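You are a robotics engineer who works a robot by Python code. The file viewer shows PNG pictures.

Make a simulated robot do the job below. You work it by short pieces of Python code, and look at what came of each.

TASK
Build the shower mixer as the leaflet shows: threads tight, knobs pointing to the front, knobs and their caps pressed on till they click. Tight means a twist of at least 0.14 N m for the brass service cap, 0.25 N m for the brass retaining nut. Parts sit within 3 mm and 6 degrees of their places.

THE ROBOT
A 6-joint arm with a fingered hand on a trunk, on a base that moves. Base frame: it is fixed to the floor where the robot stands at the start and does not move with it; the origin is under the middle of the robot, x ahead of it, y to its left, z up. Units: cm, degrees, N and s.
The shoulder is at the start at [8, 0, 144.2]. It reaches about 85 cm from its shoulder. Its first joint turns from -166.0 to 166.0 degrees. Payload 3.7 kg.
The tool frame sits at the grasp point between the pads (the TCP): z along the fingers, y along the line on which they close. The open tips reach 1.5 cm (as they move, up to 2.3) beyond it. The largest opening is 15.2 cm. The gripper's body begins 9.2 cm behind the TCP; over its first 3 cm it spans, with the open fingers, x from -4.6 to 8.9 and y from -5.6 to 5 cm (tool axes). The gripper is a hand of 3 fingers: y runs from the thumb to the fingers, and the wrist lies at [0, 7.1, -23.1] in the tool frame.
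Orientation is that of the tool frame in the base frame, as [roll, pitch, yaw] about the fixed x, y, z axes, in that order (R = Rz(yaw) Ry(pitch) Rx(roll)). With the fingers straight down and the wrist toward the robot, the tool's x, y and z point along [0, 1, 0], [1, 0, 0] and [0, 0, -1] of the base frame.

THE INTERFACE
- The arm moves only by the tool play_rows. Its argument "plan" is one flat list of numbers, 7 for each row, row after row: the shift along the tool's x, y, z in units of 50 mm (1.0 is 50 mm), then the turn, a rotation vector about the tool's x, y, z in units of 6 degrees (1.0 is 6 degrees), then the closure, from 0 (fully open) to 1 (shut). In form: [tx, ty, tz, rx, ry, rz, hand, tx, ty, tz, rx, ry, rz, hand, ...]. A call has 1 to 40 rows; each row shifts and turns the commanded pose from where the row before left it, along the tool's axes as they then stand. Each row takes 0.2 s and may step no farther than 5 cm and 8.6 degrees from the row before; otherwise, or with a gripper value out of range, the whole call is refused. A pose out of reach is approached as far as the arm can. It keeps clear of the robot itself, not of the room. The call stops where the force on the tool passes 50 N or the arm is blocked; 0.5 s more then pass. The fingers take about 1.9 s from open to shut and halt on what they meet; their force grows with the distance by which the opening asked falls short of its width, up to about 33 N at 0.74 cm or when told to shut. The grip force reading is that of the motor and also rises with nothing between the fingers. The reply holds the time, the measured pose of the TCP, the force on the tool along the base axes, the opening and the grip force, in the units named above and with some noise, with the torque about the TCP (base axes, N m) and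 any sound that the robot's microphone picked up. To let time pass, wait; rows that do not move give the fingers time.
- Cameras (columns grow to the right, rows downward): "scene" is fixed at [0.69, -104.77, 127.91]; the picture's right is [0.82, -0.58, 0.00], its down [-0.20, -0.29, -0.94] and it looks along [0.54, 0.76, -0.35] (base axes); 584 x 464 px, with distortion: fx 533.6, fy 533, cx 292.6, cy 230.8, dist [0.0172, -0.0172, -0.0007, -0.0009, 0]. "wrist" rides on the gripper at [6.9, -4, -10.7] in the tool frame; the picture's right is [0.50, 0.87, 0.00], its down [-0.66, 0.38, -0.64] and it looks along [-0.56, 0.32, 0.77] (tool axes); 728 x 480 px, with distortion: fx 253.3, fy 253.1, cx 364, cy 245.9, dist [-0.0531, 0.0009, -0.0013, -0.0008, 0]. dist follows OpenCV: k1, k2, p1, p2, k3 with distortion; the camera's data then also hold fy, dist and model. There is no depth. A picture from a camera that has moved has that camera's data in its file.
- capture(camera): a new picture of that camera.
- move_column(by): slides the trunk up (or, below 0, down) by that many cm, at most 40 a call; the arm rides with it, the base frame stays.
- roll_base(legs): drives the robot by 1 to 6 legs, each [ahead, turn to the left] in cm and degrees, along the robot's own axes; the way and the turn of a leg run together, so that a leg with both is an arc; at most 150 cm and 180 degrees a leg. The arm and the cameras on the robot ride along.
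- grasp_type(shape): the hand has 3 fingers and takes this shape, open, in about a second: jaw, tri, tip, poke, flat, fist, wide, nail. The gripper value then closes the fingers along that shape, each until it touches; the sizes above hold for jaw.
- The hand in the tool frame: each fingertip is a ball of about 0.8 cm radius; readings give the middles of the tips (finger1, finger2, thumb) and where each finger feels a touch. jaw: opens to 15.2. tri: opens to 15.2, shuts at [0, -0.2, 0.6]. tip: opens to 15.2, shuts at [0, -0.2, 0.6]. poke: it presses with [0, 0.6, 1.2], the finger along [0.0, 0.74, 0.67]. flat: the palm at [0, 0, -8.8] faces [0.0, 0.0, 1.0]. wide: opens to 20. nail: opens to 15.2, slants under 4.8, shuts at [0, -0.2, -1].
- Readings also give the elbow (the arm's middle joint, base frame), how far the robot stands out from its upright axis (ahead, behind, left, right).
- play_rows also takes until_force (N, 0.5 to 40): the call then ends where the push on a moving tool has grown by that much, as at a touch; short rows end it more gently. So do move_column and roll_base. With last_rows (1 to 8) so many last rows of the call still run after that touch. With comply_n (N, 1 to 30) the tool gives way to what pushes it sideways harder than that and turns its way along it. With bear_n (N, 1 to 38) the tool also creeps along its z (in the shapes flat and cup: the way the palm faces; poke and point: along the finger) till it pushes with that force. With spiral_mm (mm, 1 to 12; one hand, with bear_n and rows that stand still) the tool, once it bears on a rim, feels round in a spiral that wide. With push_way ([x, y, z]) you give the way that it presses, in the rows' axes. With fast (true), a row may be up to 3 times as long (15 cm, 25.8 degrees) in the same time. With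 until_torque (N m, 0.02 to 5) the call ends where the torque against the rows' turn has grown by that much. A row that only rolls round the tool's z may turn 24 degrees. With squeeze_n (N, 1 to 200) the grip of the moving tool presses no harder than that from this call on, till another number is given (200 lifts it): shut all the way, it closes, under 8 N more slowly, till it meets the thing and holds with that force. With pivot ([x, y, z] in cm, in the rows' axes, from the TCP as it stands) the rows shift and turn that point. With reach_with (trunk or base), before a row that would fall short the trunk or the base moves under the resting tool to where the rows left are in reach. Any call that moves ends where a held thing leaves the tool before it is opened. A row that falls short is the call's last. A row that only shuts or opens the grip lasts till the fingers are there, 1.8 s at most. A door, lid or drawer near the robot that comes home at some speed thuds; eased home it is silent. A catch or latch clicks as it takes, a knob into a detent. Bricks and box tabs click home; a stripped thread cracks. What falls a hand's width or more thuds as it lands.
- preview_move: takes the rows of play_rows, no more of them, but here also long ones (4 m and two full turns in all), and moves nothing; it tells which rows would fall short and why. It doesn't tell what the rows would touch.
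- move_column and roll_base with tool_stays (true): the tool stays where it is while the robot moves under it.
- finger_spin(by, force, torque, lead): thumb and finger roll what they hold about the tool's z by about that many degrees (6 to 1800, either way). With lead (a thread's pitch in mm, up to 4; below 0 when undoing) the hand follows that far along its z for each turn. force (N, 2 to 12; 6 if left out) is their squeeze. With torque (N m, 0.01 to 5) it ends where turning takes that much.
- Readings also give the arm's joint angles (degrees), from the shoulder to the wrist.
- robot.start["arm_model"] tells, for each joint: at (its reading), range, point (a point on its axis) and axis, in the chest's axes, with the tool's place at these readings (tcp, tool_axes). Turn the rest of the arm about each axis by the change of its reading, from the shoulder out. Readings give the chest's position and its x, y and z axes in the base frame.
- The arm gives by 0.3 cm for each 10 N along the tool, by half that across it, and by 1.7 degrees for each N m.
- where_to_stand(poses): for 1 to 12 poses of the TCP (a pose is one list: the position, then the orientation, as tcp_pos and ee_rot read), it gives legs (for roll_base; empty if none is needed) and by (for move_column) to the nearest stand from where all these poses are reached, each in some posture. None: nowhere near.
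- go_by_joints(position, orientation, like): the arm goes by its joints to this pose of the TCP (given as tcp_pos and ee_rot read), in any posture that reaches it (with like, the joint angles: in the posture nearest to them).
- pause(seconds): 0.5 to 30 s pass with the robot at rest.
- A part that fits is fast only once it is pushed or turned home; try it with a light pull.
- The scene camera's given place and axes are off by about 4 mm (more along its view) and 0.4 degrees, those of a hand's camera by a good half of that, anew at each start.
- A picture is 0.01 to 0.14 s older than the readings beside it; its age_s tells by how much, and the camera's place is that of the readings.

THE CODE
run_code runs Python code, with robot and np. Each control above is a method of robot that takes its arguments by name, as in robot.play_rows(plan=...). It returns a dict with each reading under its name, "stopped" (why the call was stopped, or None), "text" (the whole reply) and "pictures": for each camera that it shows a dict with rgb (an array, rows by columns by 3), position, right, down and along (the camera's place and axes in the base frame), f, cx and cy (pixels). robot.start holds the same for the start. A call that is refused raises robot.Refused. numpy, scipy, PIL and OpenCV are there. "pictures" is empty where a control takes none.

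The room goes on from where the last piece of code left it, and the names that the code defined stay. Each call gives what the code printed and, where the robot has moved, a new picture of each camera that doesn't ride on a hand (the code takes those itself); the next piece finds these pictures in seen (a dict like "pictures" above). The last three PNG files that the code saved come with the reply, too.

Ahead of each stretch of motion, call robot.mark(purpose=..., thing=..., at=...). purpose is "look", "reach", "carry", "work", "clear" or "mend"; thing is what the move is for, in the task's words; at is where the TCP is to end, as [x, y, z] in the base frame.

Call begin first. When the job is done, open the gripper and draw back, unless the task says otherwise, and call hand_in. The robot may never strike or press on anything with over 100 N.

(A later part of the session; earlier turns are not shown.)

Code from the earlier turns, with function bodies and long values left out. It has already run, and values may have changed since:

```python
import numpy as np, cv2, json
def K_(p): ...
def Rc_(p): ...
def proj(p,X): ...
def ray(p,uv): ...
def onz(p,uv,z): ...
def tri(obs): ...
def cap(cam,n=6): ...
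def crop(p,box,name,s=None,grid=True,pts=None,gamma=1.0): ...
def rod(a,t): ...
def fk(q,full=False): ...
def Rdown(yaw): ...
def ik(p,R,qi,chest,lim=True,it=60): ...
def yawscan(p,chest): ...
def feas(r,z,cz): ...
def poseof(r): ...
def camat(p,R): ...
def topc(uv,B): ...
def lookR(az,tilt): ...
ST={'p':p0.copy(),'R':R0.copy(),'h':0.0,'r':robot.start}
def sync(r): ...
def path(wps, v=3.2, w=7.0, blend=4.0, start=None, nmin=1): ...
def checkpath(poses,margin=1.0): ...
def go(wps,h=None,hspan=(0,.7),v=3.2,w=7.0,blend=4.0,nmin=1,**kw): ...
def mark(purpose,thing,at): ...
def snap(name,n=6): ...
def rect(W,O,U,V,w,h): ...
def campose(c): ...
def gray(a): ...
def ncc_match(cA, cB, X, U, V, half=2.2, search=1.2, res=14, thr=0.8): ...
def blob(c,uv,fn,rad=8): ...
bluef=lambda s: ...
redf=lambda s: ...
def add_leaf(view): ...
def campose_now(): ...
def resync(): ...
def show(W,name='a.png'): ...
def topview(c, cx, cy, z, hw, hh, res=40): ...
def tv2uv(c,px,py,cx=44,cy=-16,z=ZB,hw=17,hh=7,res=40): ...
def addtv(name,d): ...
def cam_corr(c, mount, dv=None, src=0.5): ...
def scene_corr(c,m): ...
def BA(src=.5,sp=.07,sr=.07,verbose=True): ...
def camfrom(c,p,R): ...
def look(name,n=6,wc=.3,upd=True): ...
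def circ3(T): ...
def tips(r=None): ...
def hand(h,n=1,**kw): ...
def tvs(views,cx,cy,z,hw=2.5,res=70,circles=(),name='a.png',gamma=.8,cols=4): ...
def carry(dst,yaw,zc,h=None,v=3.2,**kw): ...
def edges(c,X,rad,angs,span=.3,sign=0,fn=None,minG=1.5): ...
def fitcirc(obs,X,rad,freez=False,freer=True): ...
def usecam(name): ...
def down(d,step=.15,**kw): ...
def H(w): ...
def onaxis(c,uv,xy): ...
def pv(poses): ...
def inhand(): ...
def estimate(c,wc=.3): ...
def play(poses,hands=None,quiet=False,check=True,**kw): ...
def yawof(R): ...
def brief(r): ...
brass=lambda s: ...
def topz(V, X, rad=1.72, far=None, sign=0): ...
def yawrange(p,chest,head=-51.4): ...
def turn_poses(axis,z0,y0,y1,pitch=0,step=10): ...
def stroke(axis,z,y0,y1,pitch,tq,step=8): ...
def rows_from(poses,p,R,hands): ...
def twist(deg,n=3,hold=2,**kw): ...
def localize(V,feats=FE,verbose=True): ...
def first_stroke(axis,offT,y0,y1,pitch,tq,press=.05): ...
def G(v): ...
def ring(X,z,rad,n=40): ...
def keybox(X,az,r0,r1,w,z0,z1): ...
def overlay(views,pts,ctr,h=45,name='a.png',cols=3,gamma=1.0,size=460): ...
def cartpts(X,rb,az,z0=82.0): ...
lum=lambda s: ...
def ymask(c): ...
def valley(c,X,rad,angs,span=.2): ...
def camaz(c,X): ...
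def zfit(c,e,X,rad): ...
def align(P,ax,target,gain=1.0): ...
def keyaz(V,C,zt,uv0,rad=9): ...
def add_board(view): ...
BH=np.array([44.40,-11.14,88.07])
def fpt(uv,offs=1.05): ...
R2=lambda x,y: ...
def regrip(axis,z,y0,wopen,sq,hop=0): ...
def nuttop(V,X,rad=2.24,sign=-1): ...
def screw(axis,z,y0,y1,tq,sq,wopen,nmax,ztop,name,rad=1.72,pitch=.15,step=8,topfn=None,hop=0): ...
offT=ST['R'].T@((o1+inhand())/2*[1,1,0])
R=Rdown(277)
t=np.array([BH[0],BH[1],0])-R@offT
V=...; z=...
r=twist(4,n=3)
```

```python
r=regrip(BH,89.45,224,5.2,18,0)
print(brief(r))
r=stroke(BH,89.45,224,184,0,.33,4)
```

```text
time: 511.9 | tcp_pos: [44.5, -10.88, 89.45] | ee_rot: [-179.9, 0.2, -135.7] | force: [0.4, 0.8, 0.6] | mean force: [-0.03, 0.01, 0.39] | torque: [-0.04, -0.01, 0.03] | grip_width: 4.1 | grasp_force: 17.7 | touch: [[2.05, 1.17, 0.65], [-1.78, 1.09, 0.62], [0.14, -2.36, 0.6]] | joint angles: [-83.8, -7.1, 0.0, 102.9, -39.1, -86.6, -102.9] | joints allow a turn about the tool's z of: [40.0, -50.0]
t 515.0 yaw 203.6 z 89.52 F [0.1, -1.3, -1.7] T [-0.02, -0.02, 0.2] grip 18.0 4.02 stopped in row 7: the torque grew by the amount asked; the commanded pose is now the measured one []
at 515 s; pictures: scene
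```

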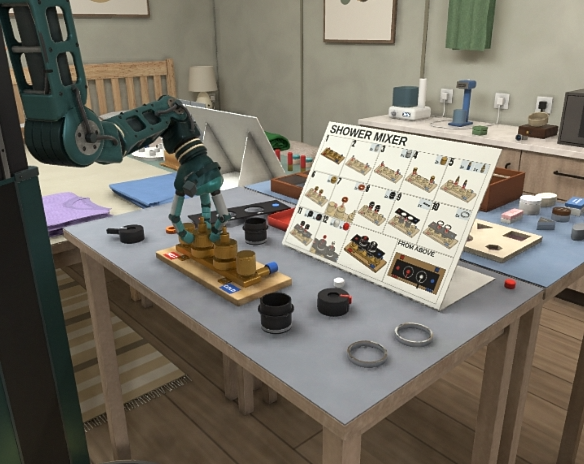

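```python
r=twist(2,n=2)
O=np.array([47.3,11.2,82.6])
tvs(['wh','cvH','wH','k2H3'],*O,hw=2.5,res=70);
```

```text
twist 2 yaw 201.9 cmd 201.7 T [-0.01, 0.0, 0.36] F [0.15, -0.79, -0.06] 18.0 None []
at 516 s; pictures: scene, a.png
```

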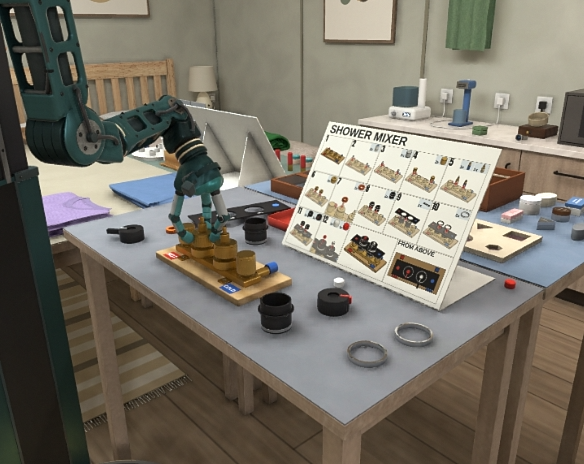

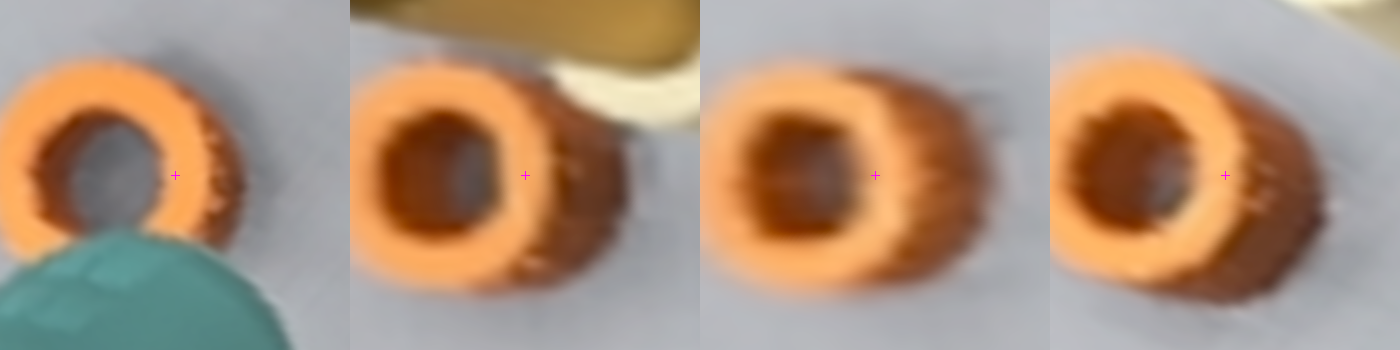

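```python
orange=lambda s:s[...,0]+s[...,1]-s[...,2]
X=np.array([47.3,12.1,82.8])
ob=[(G(v),edges(G(v),X,.92,range(0,360,10),.35,1,fn=orange)) for v in('wh','cvH','wH','k2H3')]
ob[0]=(G('wh'),edges(G('wh'),X,.92,range(-100,110,10),.35,1,fn=orange))
C=fitcirc(ob,X,.92,True);print(C);O=C[0]
mark('clear','brass retaining nut',ST['p']+[0,0,5.5])
hand(H(5.2),quiet=True)
g=np.array([O[0],O[1],85.3]);a=ST['p'].copy()
ps=path([(a+[0,0,5.9],Rdown(206)),([45.5,-1,95],Rdown(210)),([g[0],g[1],90.5],Rdown(210)),(g,Rdown(210))],blend=1.8);print(checkpath(ps));pv(ps)
mark('reach','orange stop ring',g)
n=len(ps);hs=[ST['h']+(H(4.4)-ST['h'])*np.clip((i/n-.3)/.3,0,1) for i in range(n)]
r=play(ps,hs)
V=look('oh',n=8);crop(V,(280,140,440,300),'a.png',gamma=.8)
C=fitcirc([(V,edges(V,O,1.6,range(0,360,10),.3,-1,fn=orange))],O,1.6);print(C,fitcirc([(V,edges(V,O,.92,range(0,360,10),.3,1,fn=orange))],O,.92),ST['p'])
```

```text
(array([47.27, 12.13, 82.8 ]), 0.913, 0.028)
(np.float64(3.4), (5, array([ -97.,    9.,   96.,  -42., -112.,  -88.])))
preview: every row is in reach
time: 520.3 | tcp_pos: [47.38, 12.22, 85.48] | ee_rot: [-179.9, -0.3, -150.6] | force: [0.8, -0.9, 0.6] | torque: [-0.01, -0.02, 0.03] | grip_width: 4.49 | grasp_force: 0.1 | joint angles: [-107.0, 40.5, 0.0, 21.4, -35.6, -83.7, -53.0] | joints allow a turn about the tool's z of: [0.0, -100.0]
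  ST [47.27 12.13 85.3 ] yaw 210.0
look oh cam-cmd [0.1  0.13 0.08] tcp-cmd [0.11 0.09 0.18] rot [-0.11  0.03 -0.41]
(array([47.21, 12.1 , 82.8 ]), 1.582, 0.009) (array([47.19, 12.07, 82.8 ]), 0.947, 0.01) [47.34 12.21 85.37]
at 520 s; pictures: scene, a.png
```

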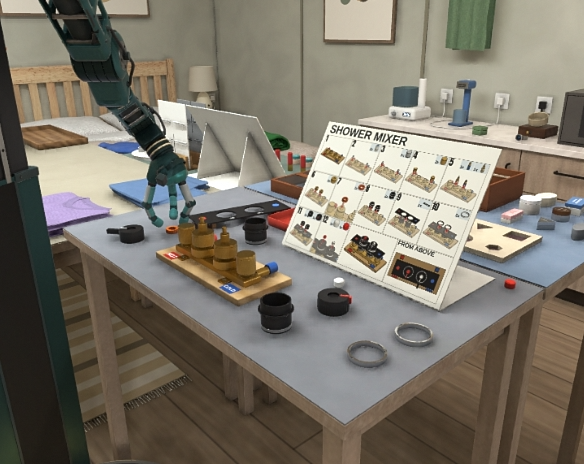

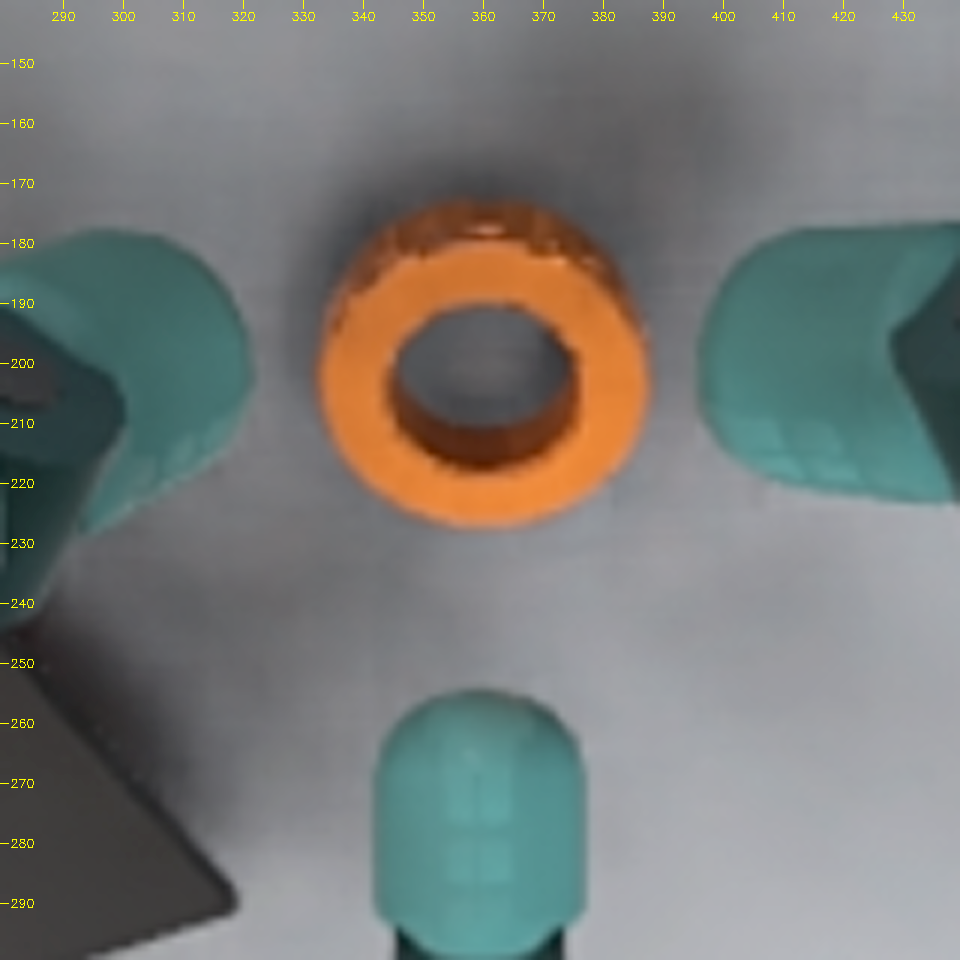

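```python
g=np.array([47.2,12.09,83.3])
mark('reach','orange stop ring',g)
r=robot.move_column(by=-5.5,tool_stays=True);ST['r']=r;print(brief(r),r['chest position'])
V=look('oh2',n=4,wc=.15)
C=fitcirc([(V,edges(V,O,1.6,range(0,360,10),.35,-1,fn=orange))],O,1.6);print(C,ST['p'])
r=go([([C[0][0],C[0][1],84.2],Rdown(210)),([C[0][0],C[0][1],82.9],Rdown(210))],v=.45,blend=.2,until_force=2.5)
V=look('og',n=4,upd=False);crop(V,(280,140,440,300),'a.png',gamma=.8);tips()
```

```text
time: 521.8 | tcp_pos: [47.49, 12.11, 85.63] | ee_rot: [-179.8, -0.2, -150.6] | force: [-0.2, -0.8, 0.3] | torque: [-0.01, 0.01, 0.0] | grip_width: 4.49 | grasp_force: 0.1 | joint angles: [-106.9, 30.8, 0.0, 53.6, -36.3, -102.0, -66.2] [12.8, -13.37, 142.09]
look oh2 cam-cmd [-0.03 -0.21 -0.  ] tcp-cmd [ 0.15 -0.1   0.26] rot [-0.05  0.01 -0.18]
(array([47.21, 12.04, 82.8 ]), 1.588, 0.011) [47.36 12.06 85.43]
time: 523.8 | tcp_pos: [47.32, 12.16, 83.5] | ee_rot: [179.6, 0.0, -150.2] | force: [0.2, 0.8, 1.3] | torque: [-0.03, 0.0, 0.0] | grip_width: 4.5 | grasp_force: 0.1 | touch: [-, -, [0.01, -3.3, 1.47]] | joint angles: [-106.9, 31.4, 0.0, 48.3, -35.5, -97.5, -63.7] | joints allow a turn about the tool's z of: [30.0, -100.0] | stopped in row 8: the force on the tool changed by as much as was asked; the commanded pose now lies on the row's line, as far along as the tool got
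  ST [47.21 12.04 83.46] yaw 210.0
look og cam-cmd [ 0.01  0.   -0.02] tcp-cmd [0.11 0.12 0.04] rot [ 0.3   0.11 -0.06]
tips [[2.62, 1.49, 0.61], [-2.58, 1.54, 0.61], [-0.07, -3.06, 0.62]] centre [ 0.01 -0.03] dia 4.45
at 524 s; pictures: scene, a.png
```

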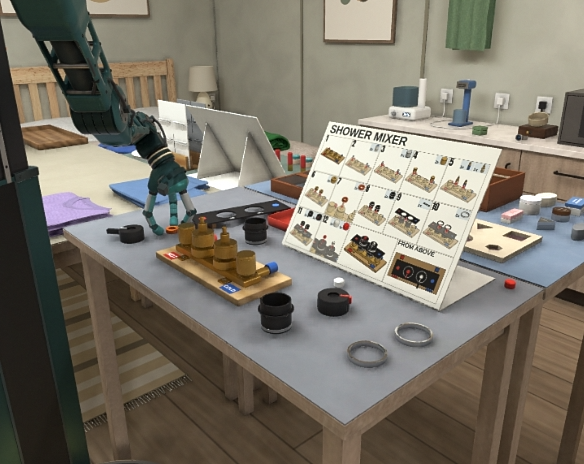

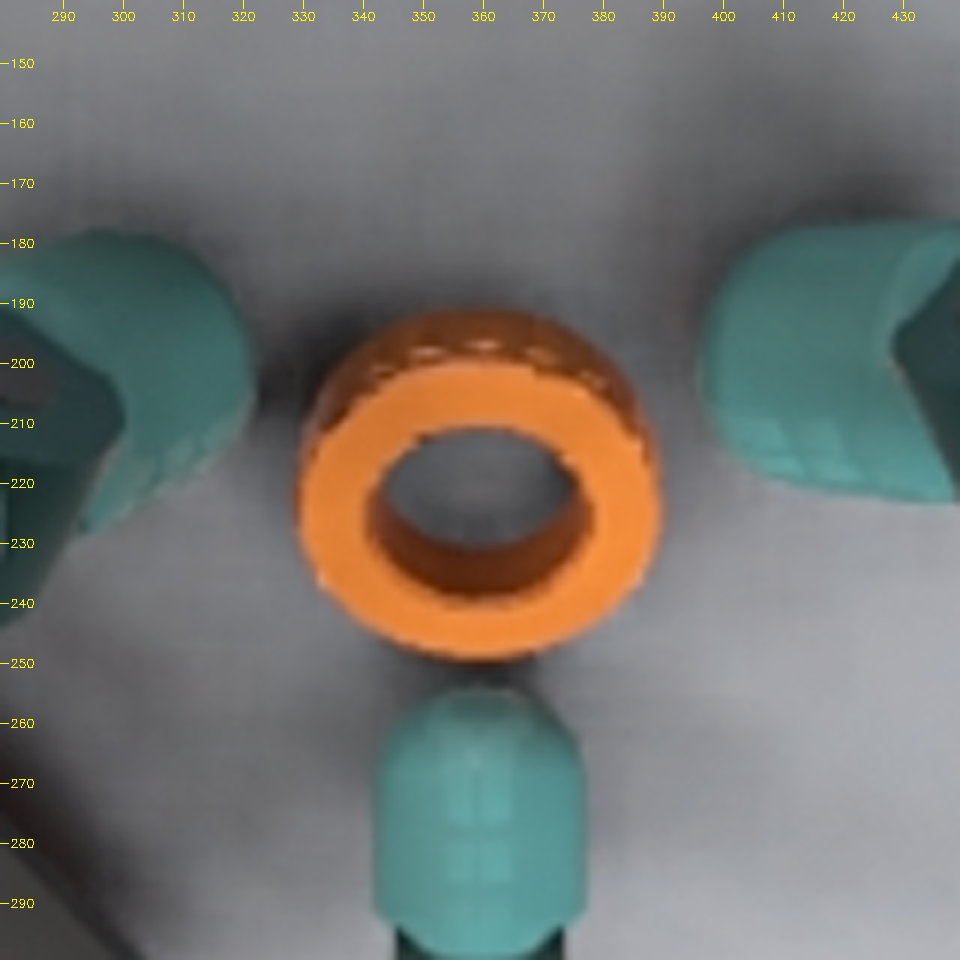

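```python
a=ST['p']-[0,0,.1]
r=play([(a,ST['R'])]*2,[ST['h'],1],squeeze_n=6,check=False);tips()
V=look('oc',n=3,upd=False);crop(V,(280,140,440,300),'b.png',gamma=.8)
```

```text
time: 525.2 | tcp_pos: [47.31, 12.14, 83.47] | ee_rot: [179.7, 0.0, -150.1] | force: [-0.7, -1.3, 3.1] | torque: [-0.07, 0.0, 0.02] | grip_width: 2.9 | grasp_force: 6.1 | touch: [[1.44, 0.78, 0.71], [-1.41, 0.82, 0.48], [0.04, -1.76, 0.9]] | joint angles: [-106.9, 31.5, 0.0, 48.0, -35.6, -97.4, -63.6] | joints allow a turn about the tool's z of: [30.0, -100.0]
  ST [47.21 12.04 83.36] yaw 210.0
tips [[1.86, 1.09, 0.61], [-1.88, 1.08, 0.47], [0.06, -2.03, 0.56]] centre [-0.01  0.09] dia 2.64
look oc cam-cmd [ 0.   -0.01  0.05] tcp-cmd [0.1  0.1  0.11] rot [ 0.26  0.08 -0.03]
at 525 s; pictures: scene, b.png
```

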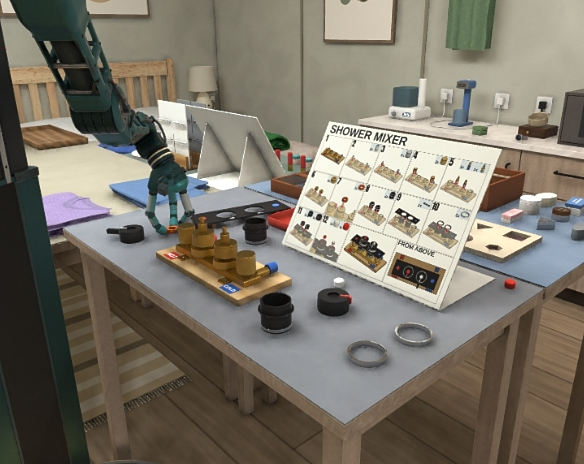

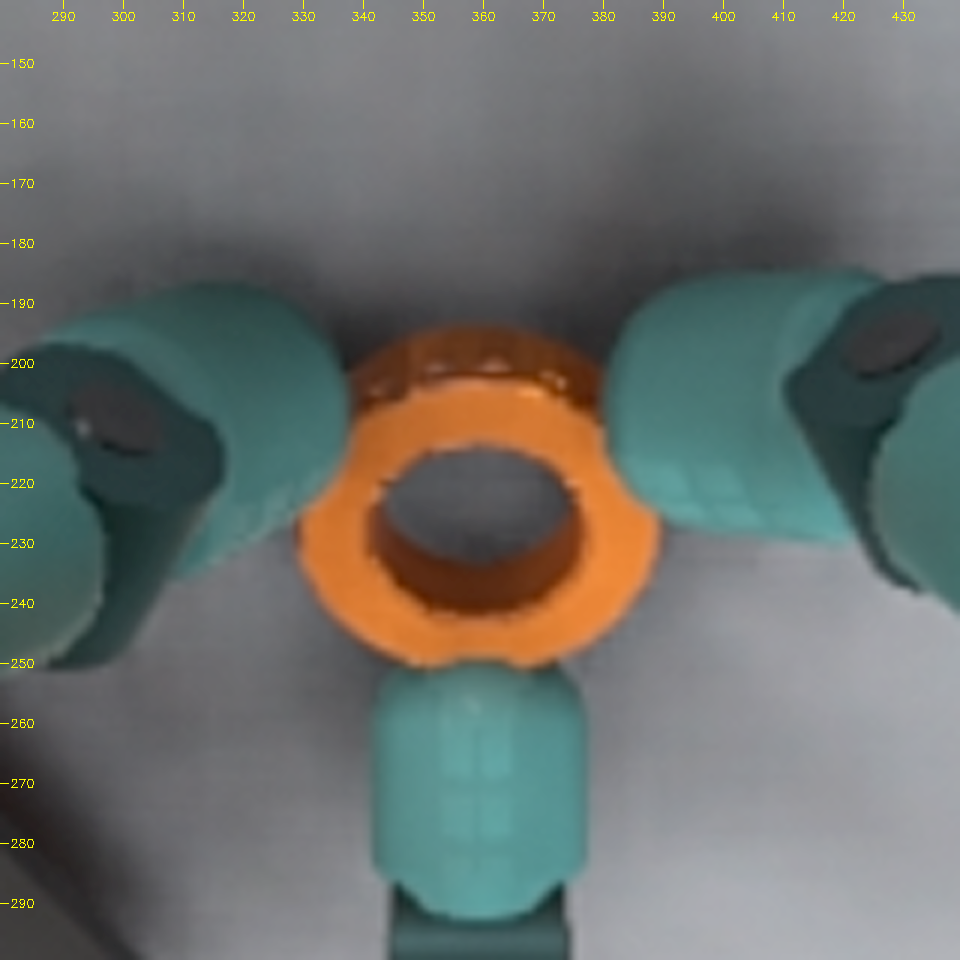

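```python
p=np.array([BH[0],BH[1],94.9]);R=Rdown(235)
mark('carry','orange stop ring',p)
r=go([(ST['p']+[0,0,2.2],Rdown(212))],v=.9)
V=look('ol',n=3)
X=ST['p']-[0,0,.63]
C=fitcirc([(V,edges(V,X,.93,range(0,360,10),.3,1,fn=orange))],X,.93);print(C[0]-ST['p'],C[1:],inhand())
crop(V,(280,140,440,300),'b.png',gamma=.8)
if r['grip_width']>2.3 and C[2]<.04:
    a=ST['p'];ps=path([([a[0]-.3,a[1]-3,93],Rdown(236)),([45,-4,95.3],Rdown(238)),(p,R)],blend=2.5,v=2.6);print(checkpath(ps))
    r=play(ps)
    V=look('oH',n=8);crop(V,(280,120,440,300),'a.png',gamma=.8);d=localize(V)
```

```text
time: 526.4 | tcp_pos: [47.37, 12.17, 85.74] | ee_rot: [179.7, 0.1, -148.0] | force: [-1.1, 0.8, -0.5] | torque: [0.05, 0.01, -0.01] | grip_width: 2.91 | grasp_force: 6.3 | touch: [[1.28, 0.79, 0.55], [-1.43, 0.81, 0.49], [0.02, -1.45, 0.65]] | joint angles: [-107.1, 29.5, 0.0, 56.4, -36.7, -101.4, -69.0] | joints allow a turn about the tool's z of: [250.0, -100.0]
  ST [47.21 12.04 85.56] yaw 212.0
look ol cam-cmd [ 0.13 -0.   -0.01] tcp-cmd [0.16 0.13 0.18] rot [0.25 0.07 0.08]
[ 0.05  0.11 -0.63] (0.958, 0.015) [-0.02  0.12  0.  ]
(np.float64(10.2), (6, array([-100.,    9.,  108.,  -41., -105., -113.])))
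time: 528.2 | tcp_pos: [46.39, 5.34, 93.72] | ee_rot: [-179.9, 0.0, -123.2] | force: [0.9, -0.5, 0.5] | torque: [-0.02, 0.04, -0.02] | grip_width: 1.5 | grasp_force: 0.0 | joint angles: [-103.3, 13.2, 0.0, 100.3, -41.5, -104.6, -109.2] | joints allow a turn about the tool's z of: [20.0, -60.0] | heard: thud | stopped in row 8: the held thing left the tool; the commanded pose is now the measured one
  ST [46.32  5.24 93.64] yaw 236.8
look oH cam-cmd [-0.02 -0.08  0.07] tcp-cmd [0.07 0.1  0.08] rot [ 0.05 -0.01 -0.01]
localize [('hot1', array([ 0.03, -0.  ])), ('hot4', array([-0.04, -0.  ]))]
at 529 s; pictures: scene, b.png, a.png
```

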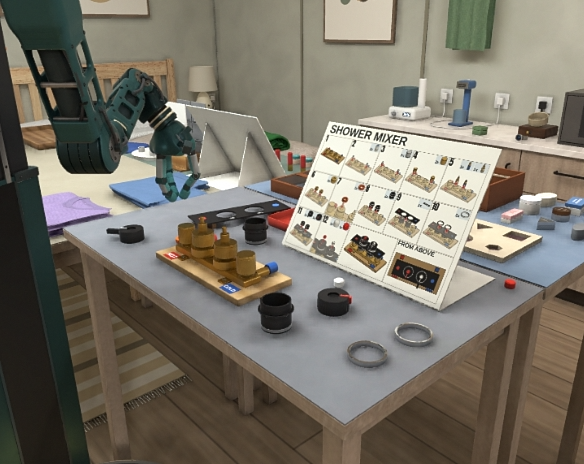

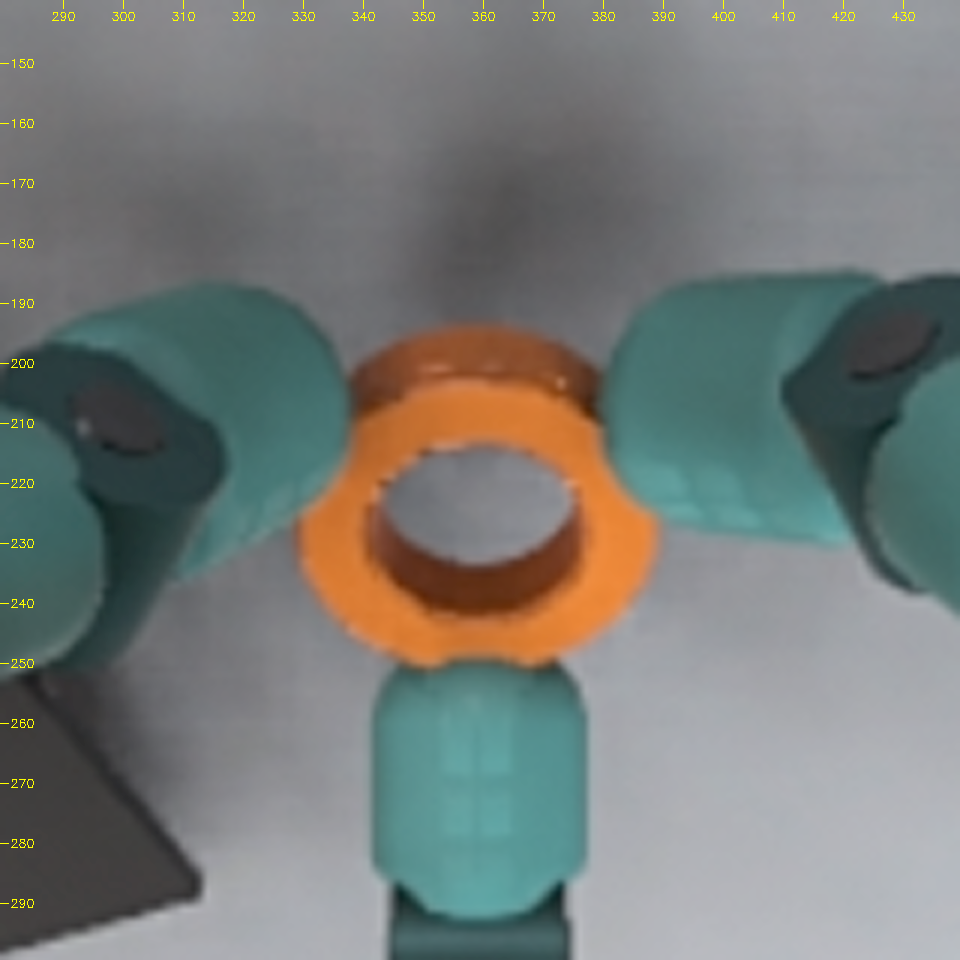

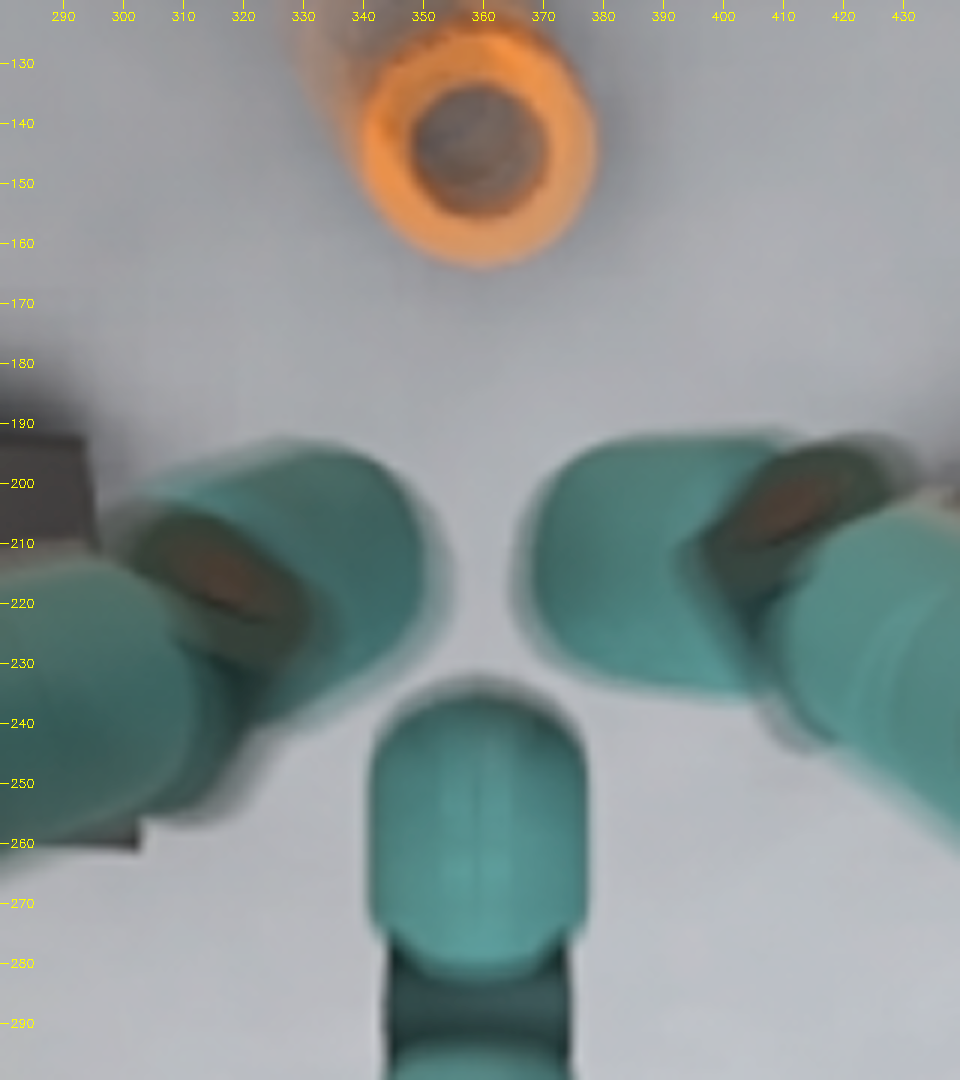

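```python
V=look('oM',n=6,wc=0);show(V);S=cap('scene',4);crop(S,(100,180,300,300),'b.png')
```

```text
look oM cam-cmd [-0.11 -0.08  0.06] tcp-cmd [0.07 0.12 0.03] rot [ 0.07 -0.04 -0.01]
at 529 s; pictures: a.png, b.png
```

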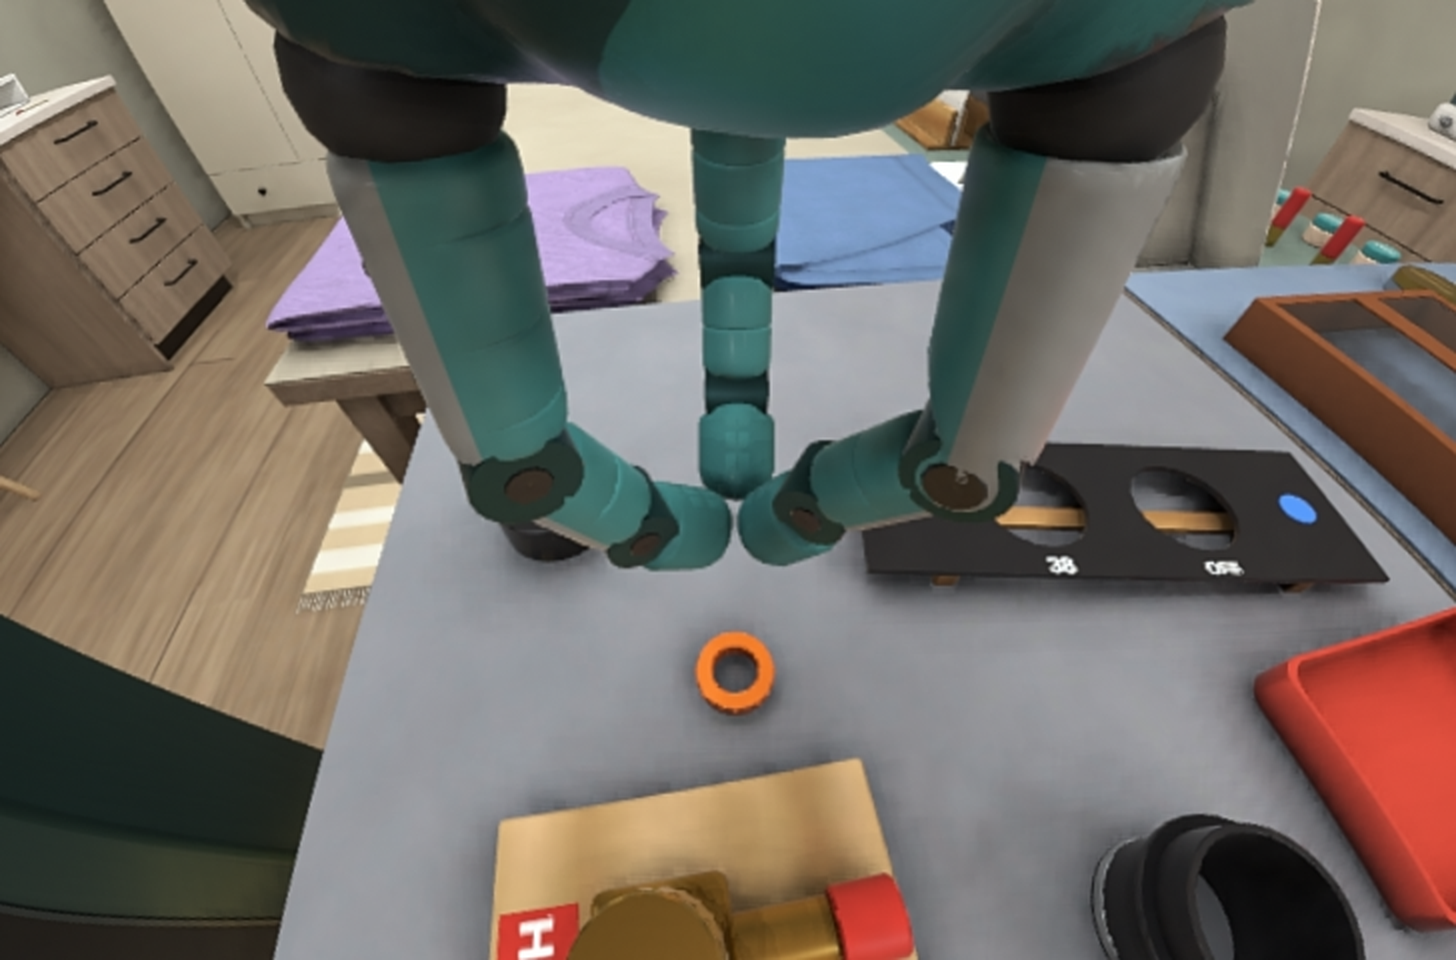

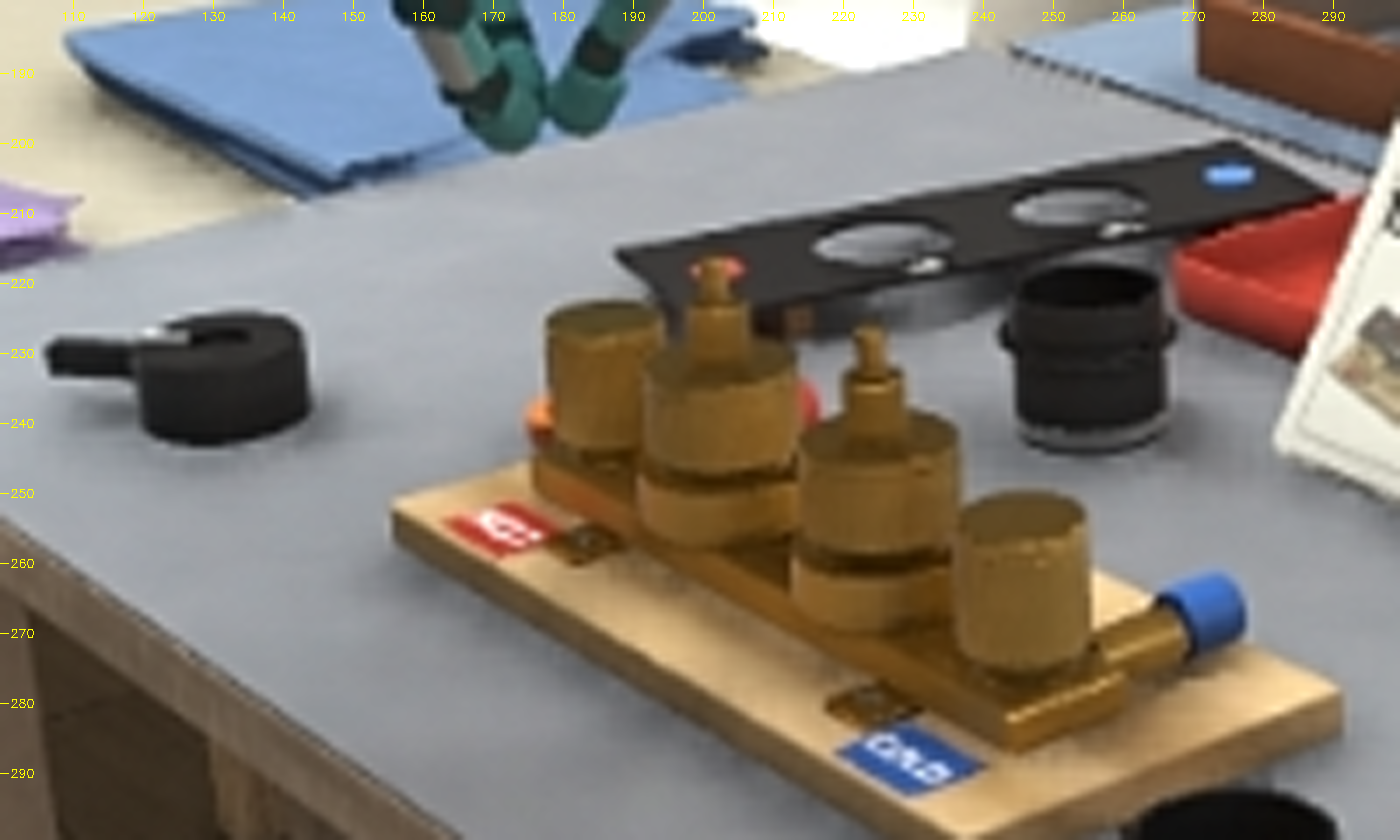

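```python
X=onz(V,(727-367.5,479-335),82.8);C=fitcirc([(V,edges(V,X,1.58,range(0,360,10),.3,-1,fn=orange))],X,1.58);print(C);O=C[0]
g=np.array([O[0],O[1],85.0])
mark('mend','orange stop ring',g)
r=robot.grasp_type(shape='nail');ST['r']=r;ST['h']=0;print(brief(r),r['fingertips'])
r=go([(g,Rdown(237))],v=1.1,h=H(4.4),hspan=(0,.7));tips()
V=look('oh3',n=6);crop(V,(280,140,440,300),'a.png',gamma=.8);show(V,'b.png')
C=fitcirc([(V,edges(V,O,1.58,range(0,360,10),.3,-1,fn=orange))],O,1.58);print(C,ST['p'])
```

```text
(array([46.25,  4.31, 82.8 ]), 1.585, 0.009)
time: 529.5 | tcp_pos: [46.42, 5.26, 93.88] | ee_rot: [-180.0, 0.1, -123.2] | force: [0.4, 0.0, -0.3] | torque: [-0.01, 0.01, -0.01] | grip_width: 14.42 | grasp_force: 0.1 | joint angles: [-103.3, 13.2, 0.0, 100.2, -41.4, -104.6, -109.2] [[7.08, 4.1, 0.72], [-6.94, 4.19, 0.68], [-0.02, -8.03, 0.83]]
time: 532.1 | tcp_pos: [46.44, 4.41, 85.09] | ee_rot: [-180.0, 0.1, -123.2] | force: [1.1, -0.4, -0.3] | torque: [-0.01, 0.01, -0.01] | grip_width: 4.8 | grasp_force: 1.8 | joint angles: [-102.4, 10.4, 0.0, 84.8, -39.8, -90.2, -97.9] | joints allow a turn about the tool's z of: [50.0, -60.0]
  ST [46.25  4.31 85.  ] yaw 237.0
tips [[2.55, 1.52, -0.95], [-2.58, 1.53, -1.07], [0.07, -3.36, -0.49]] centre [-0.02 -0.24] dia 4.63
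look oh3 cam-cmd [ 0.02  0.05 -0.04] tcp-cmd [0.19 0.1  0.09] rot [ 0.05 -0.08 -0.08]
(array([46.25,  4.33, 82.8 ]), 1.595, 0.008) [46.3   4.35 85.  ]
at 532 s; pictures: scene, a.png, b.png
```

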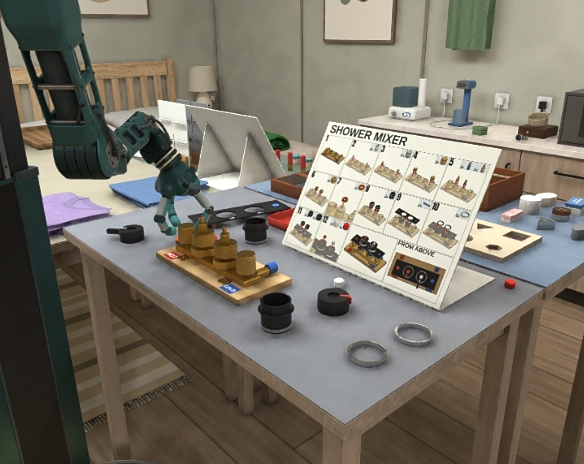

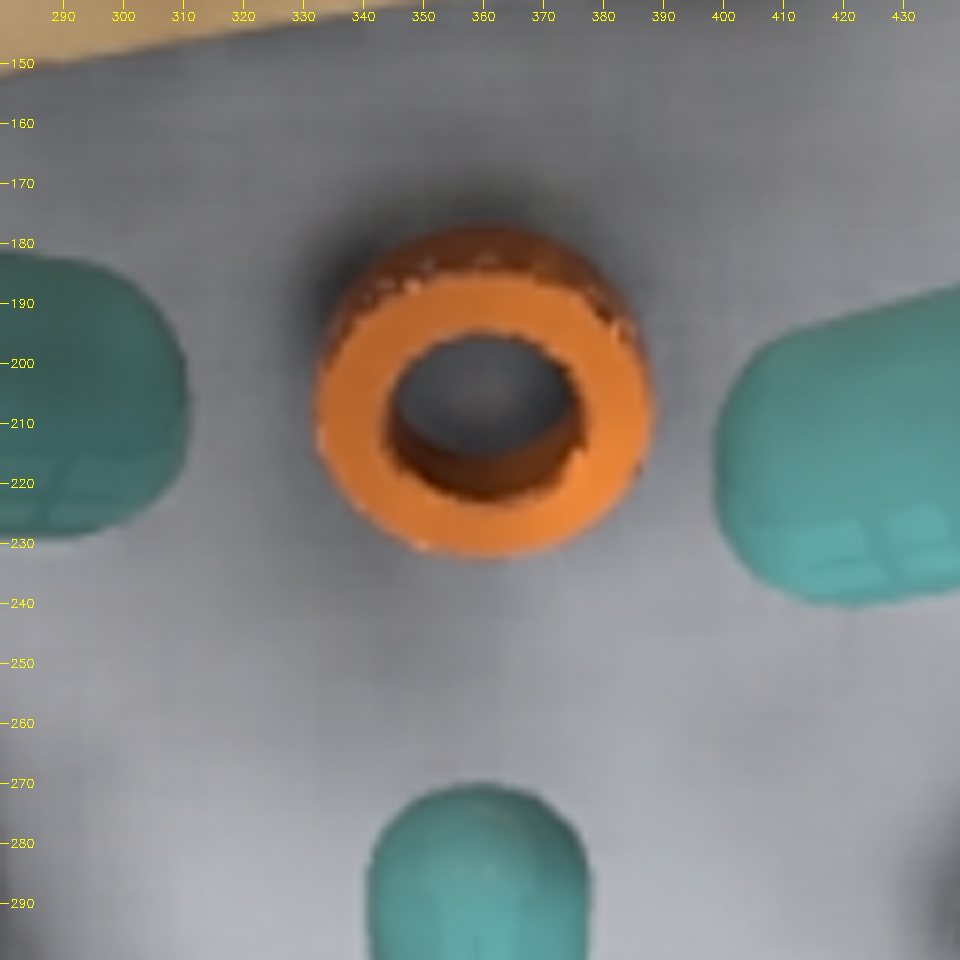

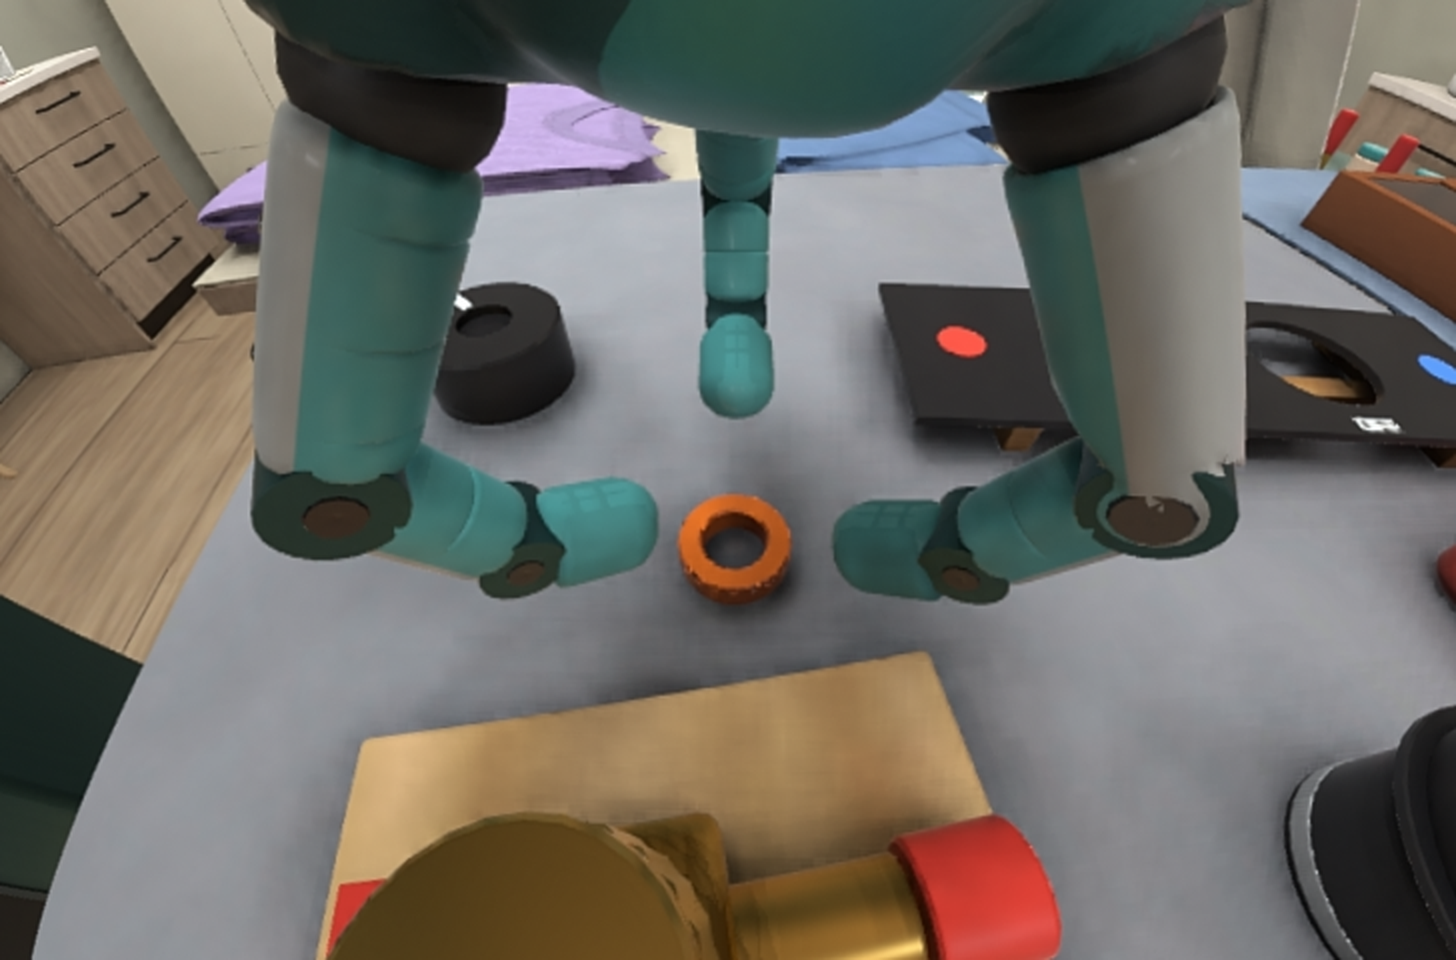

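```python
r=go([([C[0][0],C[0][1],83.0],Rdown(237)),([C[0][0],C[0][1],81.5],Rdown(237))],v=.45,blend=.2,until_force=3);tips()
V=look('og2',n=4,upd=False);crop(V,(260,140,460,320),'a.png',gamma=.8)
```

```text
time: 534.7 | tcp_pos: [46.29, 4.41, 81.87] | ee_rot: [-180.0, 0.1, -123.2] | force: [1.0, -1.0, -0.2] | torque: [-0.01, 0.01, 0.0] | grip_width: 4.31 | grasp_force: 0.0 | touch: [[2.23, 1.33, 0.01], -, [0.83, -5.69, -1.63]] | joint angles: [-102.5, 11.0, 0.0, 77.1, -40.0, -84.7, -93.3] | joints allow a turn about the tool's z of: [70.0, -60.0] | stopped in row 10: the force on the tool changed by as much as was asked; the commanded pose now lies on the row's line, as far along as the tool got
  ST [46.25  4.33 81.7 ] yaw 237.0
tips [[2.55, 1.52, -0.95], [-2.58, 1.53, -1.07], [0.0, -3.07, -1.02]] centre [-0.02 -0.06] dia 4.43
look og2 cam-cmd [ 0.18  0.02 -0.06] tcp-cmd [0.04 0.08 0.17] rot [ 0.04 -0.04 -0.12]
at 535 s; pictures: scene, a.png
```

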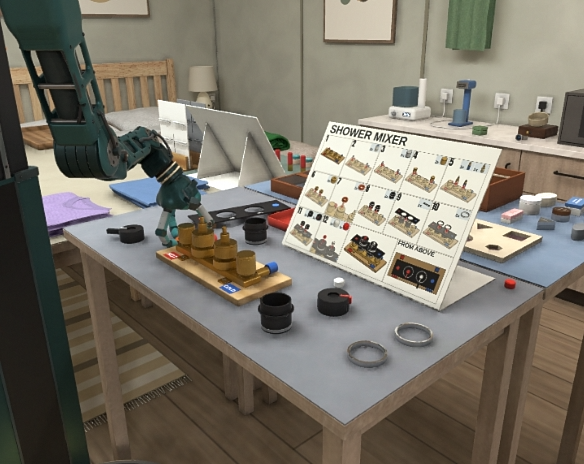

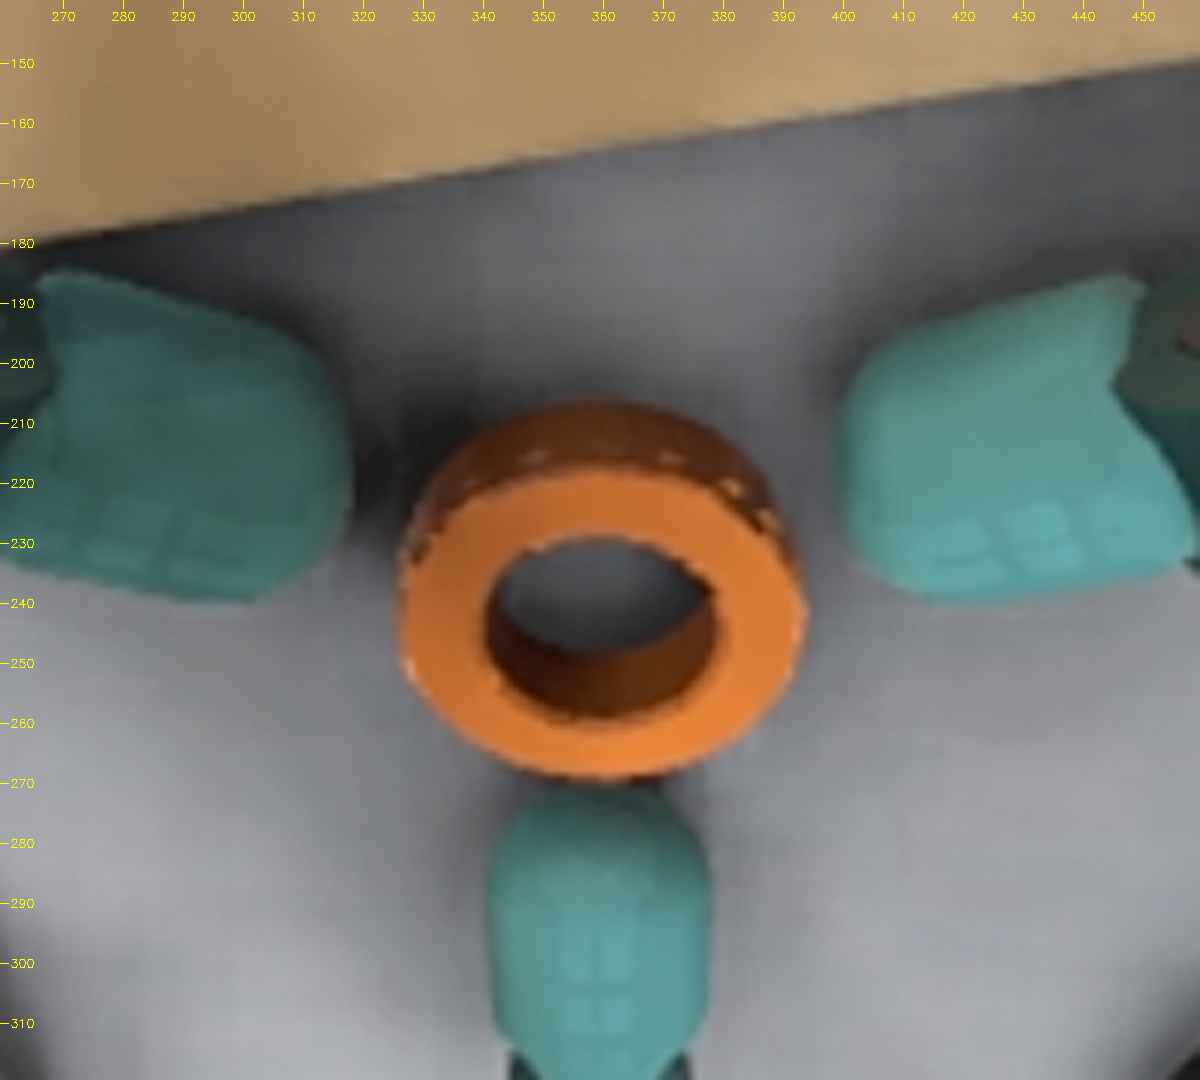

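```python
r=play([(ST['p'],ST['R'])]*2,[1,1],squeeze_n=5,bear_n=3,check=False);tips();print(r['text'][-300:])
V=look('oc2',n=4,upd=False);crop(V,(260,140,460,320),'a.png',gamma=.8)
```

```text
time: 536.2 | tcp_pos: [46.25, 4.35, 81.75] | ee_rot: [180.0, 0.1, -123.1] | force: [-1.2, -0.5, 2.8] | mean force: [-0.39, 0.06, 1.08] | torque: [0.0, 0.02, -0.05] | grip_width: 2.91 | grasp_force: 5.1 | touch: [[1.5, 0.84, -0.88], [-1.38, 0.84, -0.85], [-0.05, -1.74, -0.94]] | joint angles: [-102.5, 10.9, 0.0, 77.0, -40.0, -84.5, -93.1] | joints allow a turn about the tool's z of: [80.0, -60.0]
  ST [46.27  4.43 81.61] yaw 236.9
tips [[1.94, 1.03, -1.11], [-1.92, 1.18, -1.1], [-0.03, -2.35, -1.04]] centre [-0.04 -0.08] dia 2.94
allow a turn about the tool's z of: [80.0, -60.0]
trunk travel left (down, up): [-78.2, 5.8]
robot x, y, heading: [12.81, -13.46, -51.4]
stands out: [26.8, 26.8, 43.2, 30.4]
chest position: [12.75, -13.39, 142.11]
chest axes: [[0.6215, -0.7834, 0.0001], [0.7834, 0.6215, 0.0001], [-0.0001, 0.0, 1.0]]
look oc2 cam-cmd [ 0.01  0.03 -0.05] tcp-cmd [-0.02 -0.08  0.14] rot [ 0.02 -0.01 -0.01]
at 536 s; pictures: scene, a.png
```

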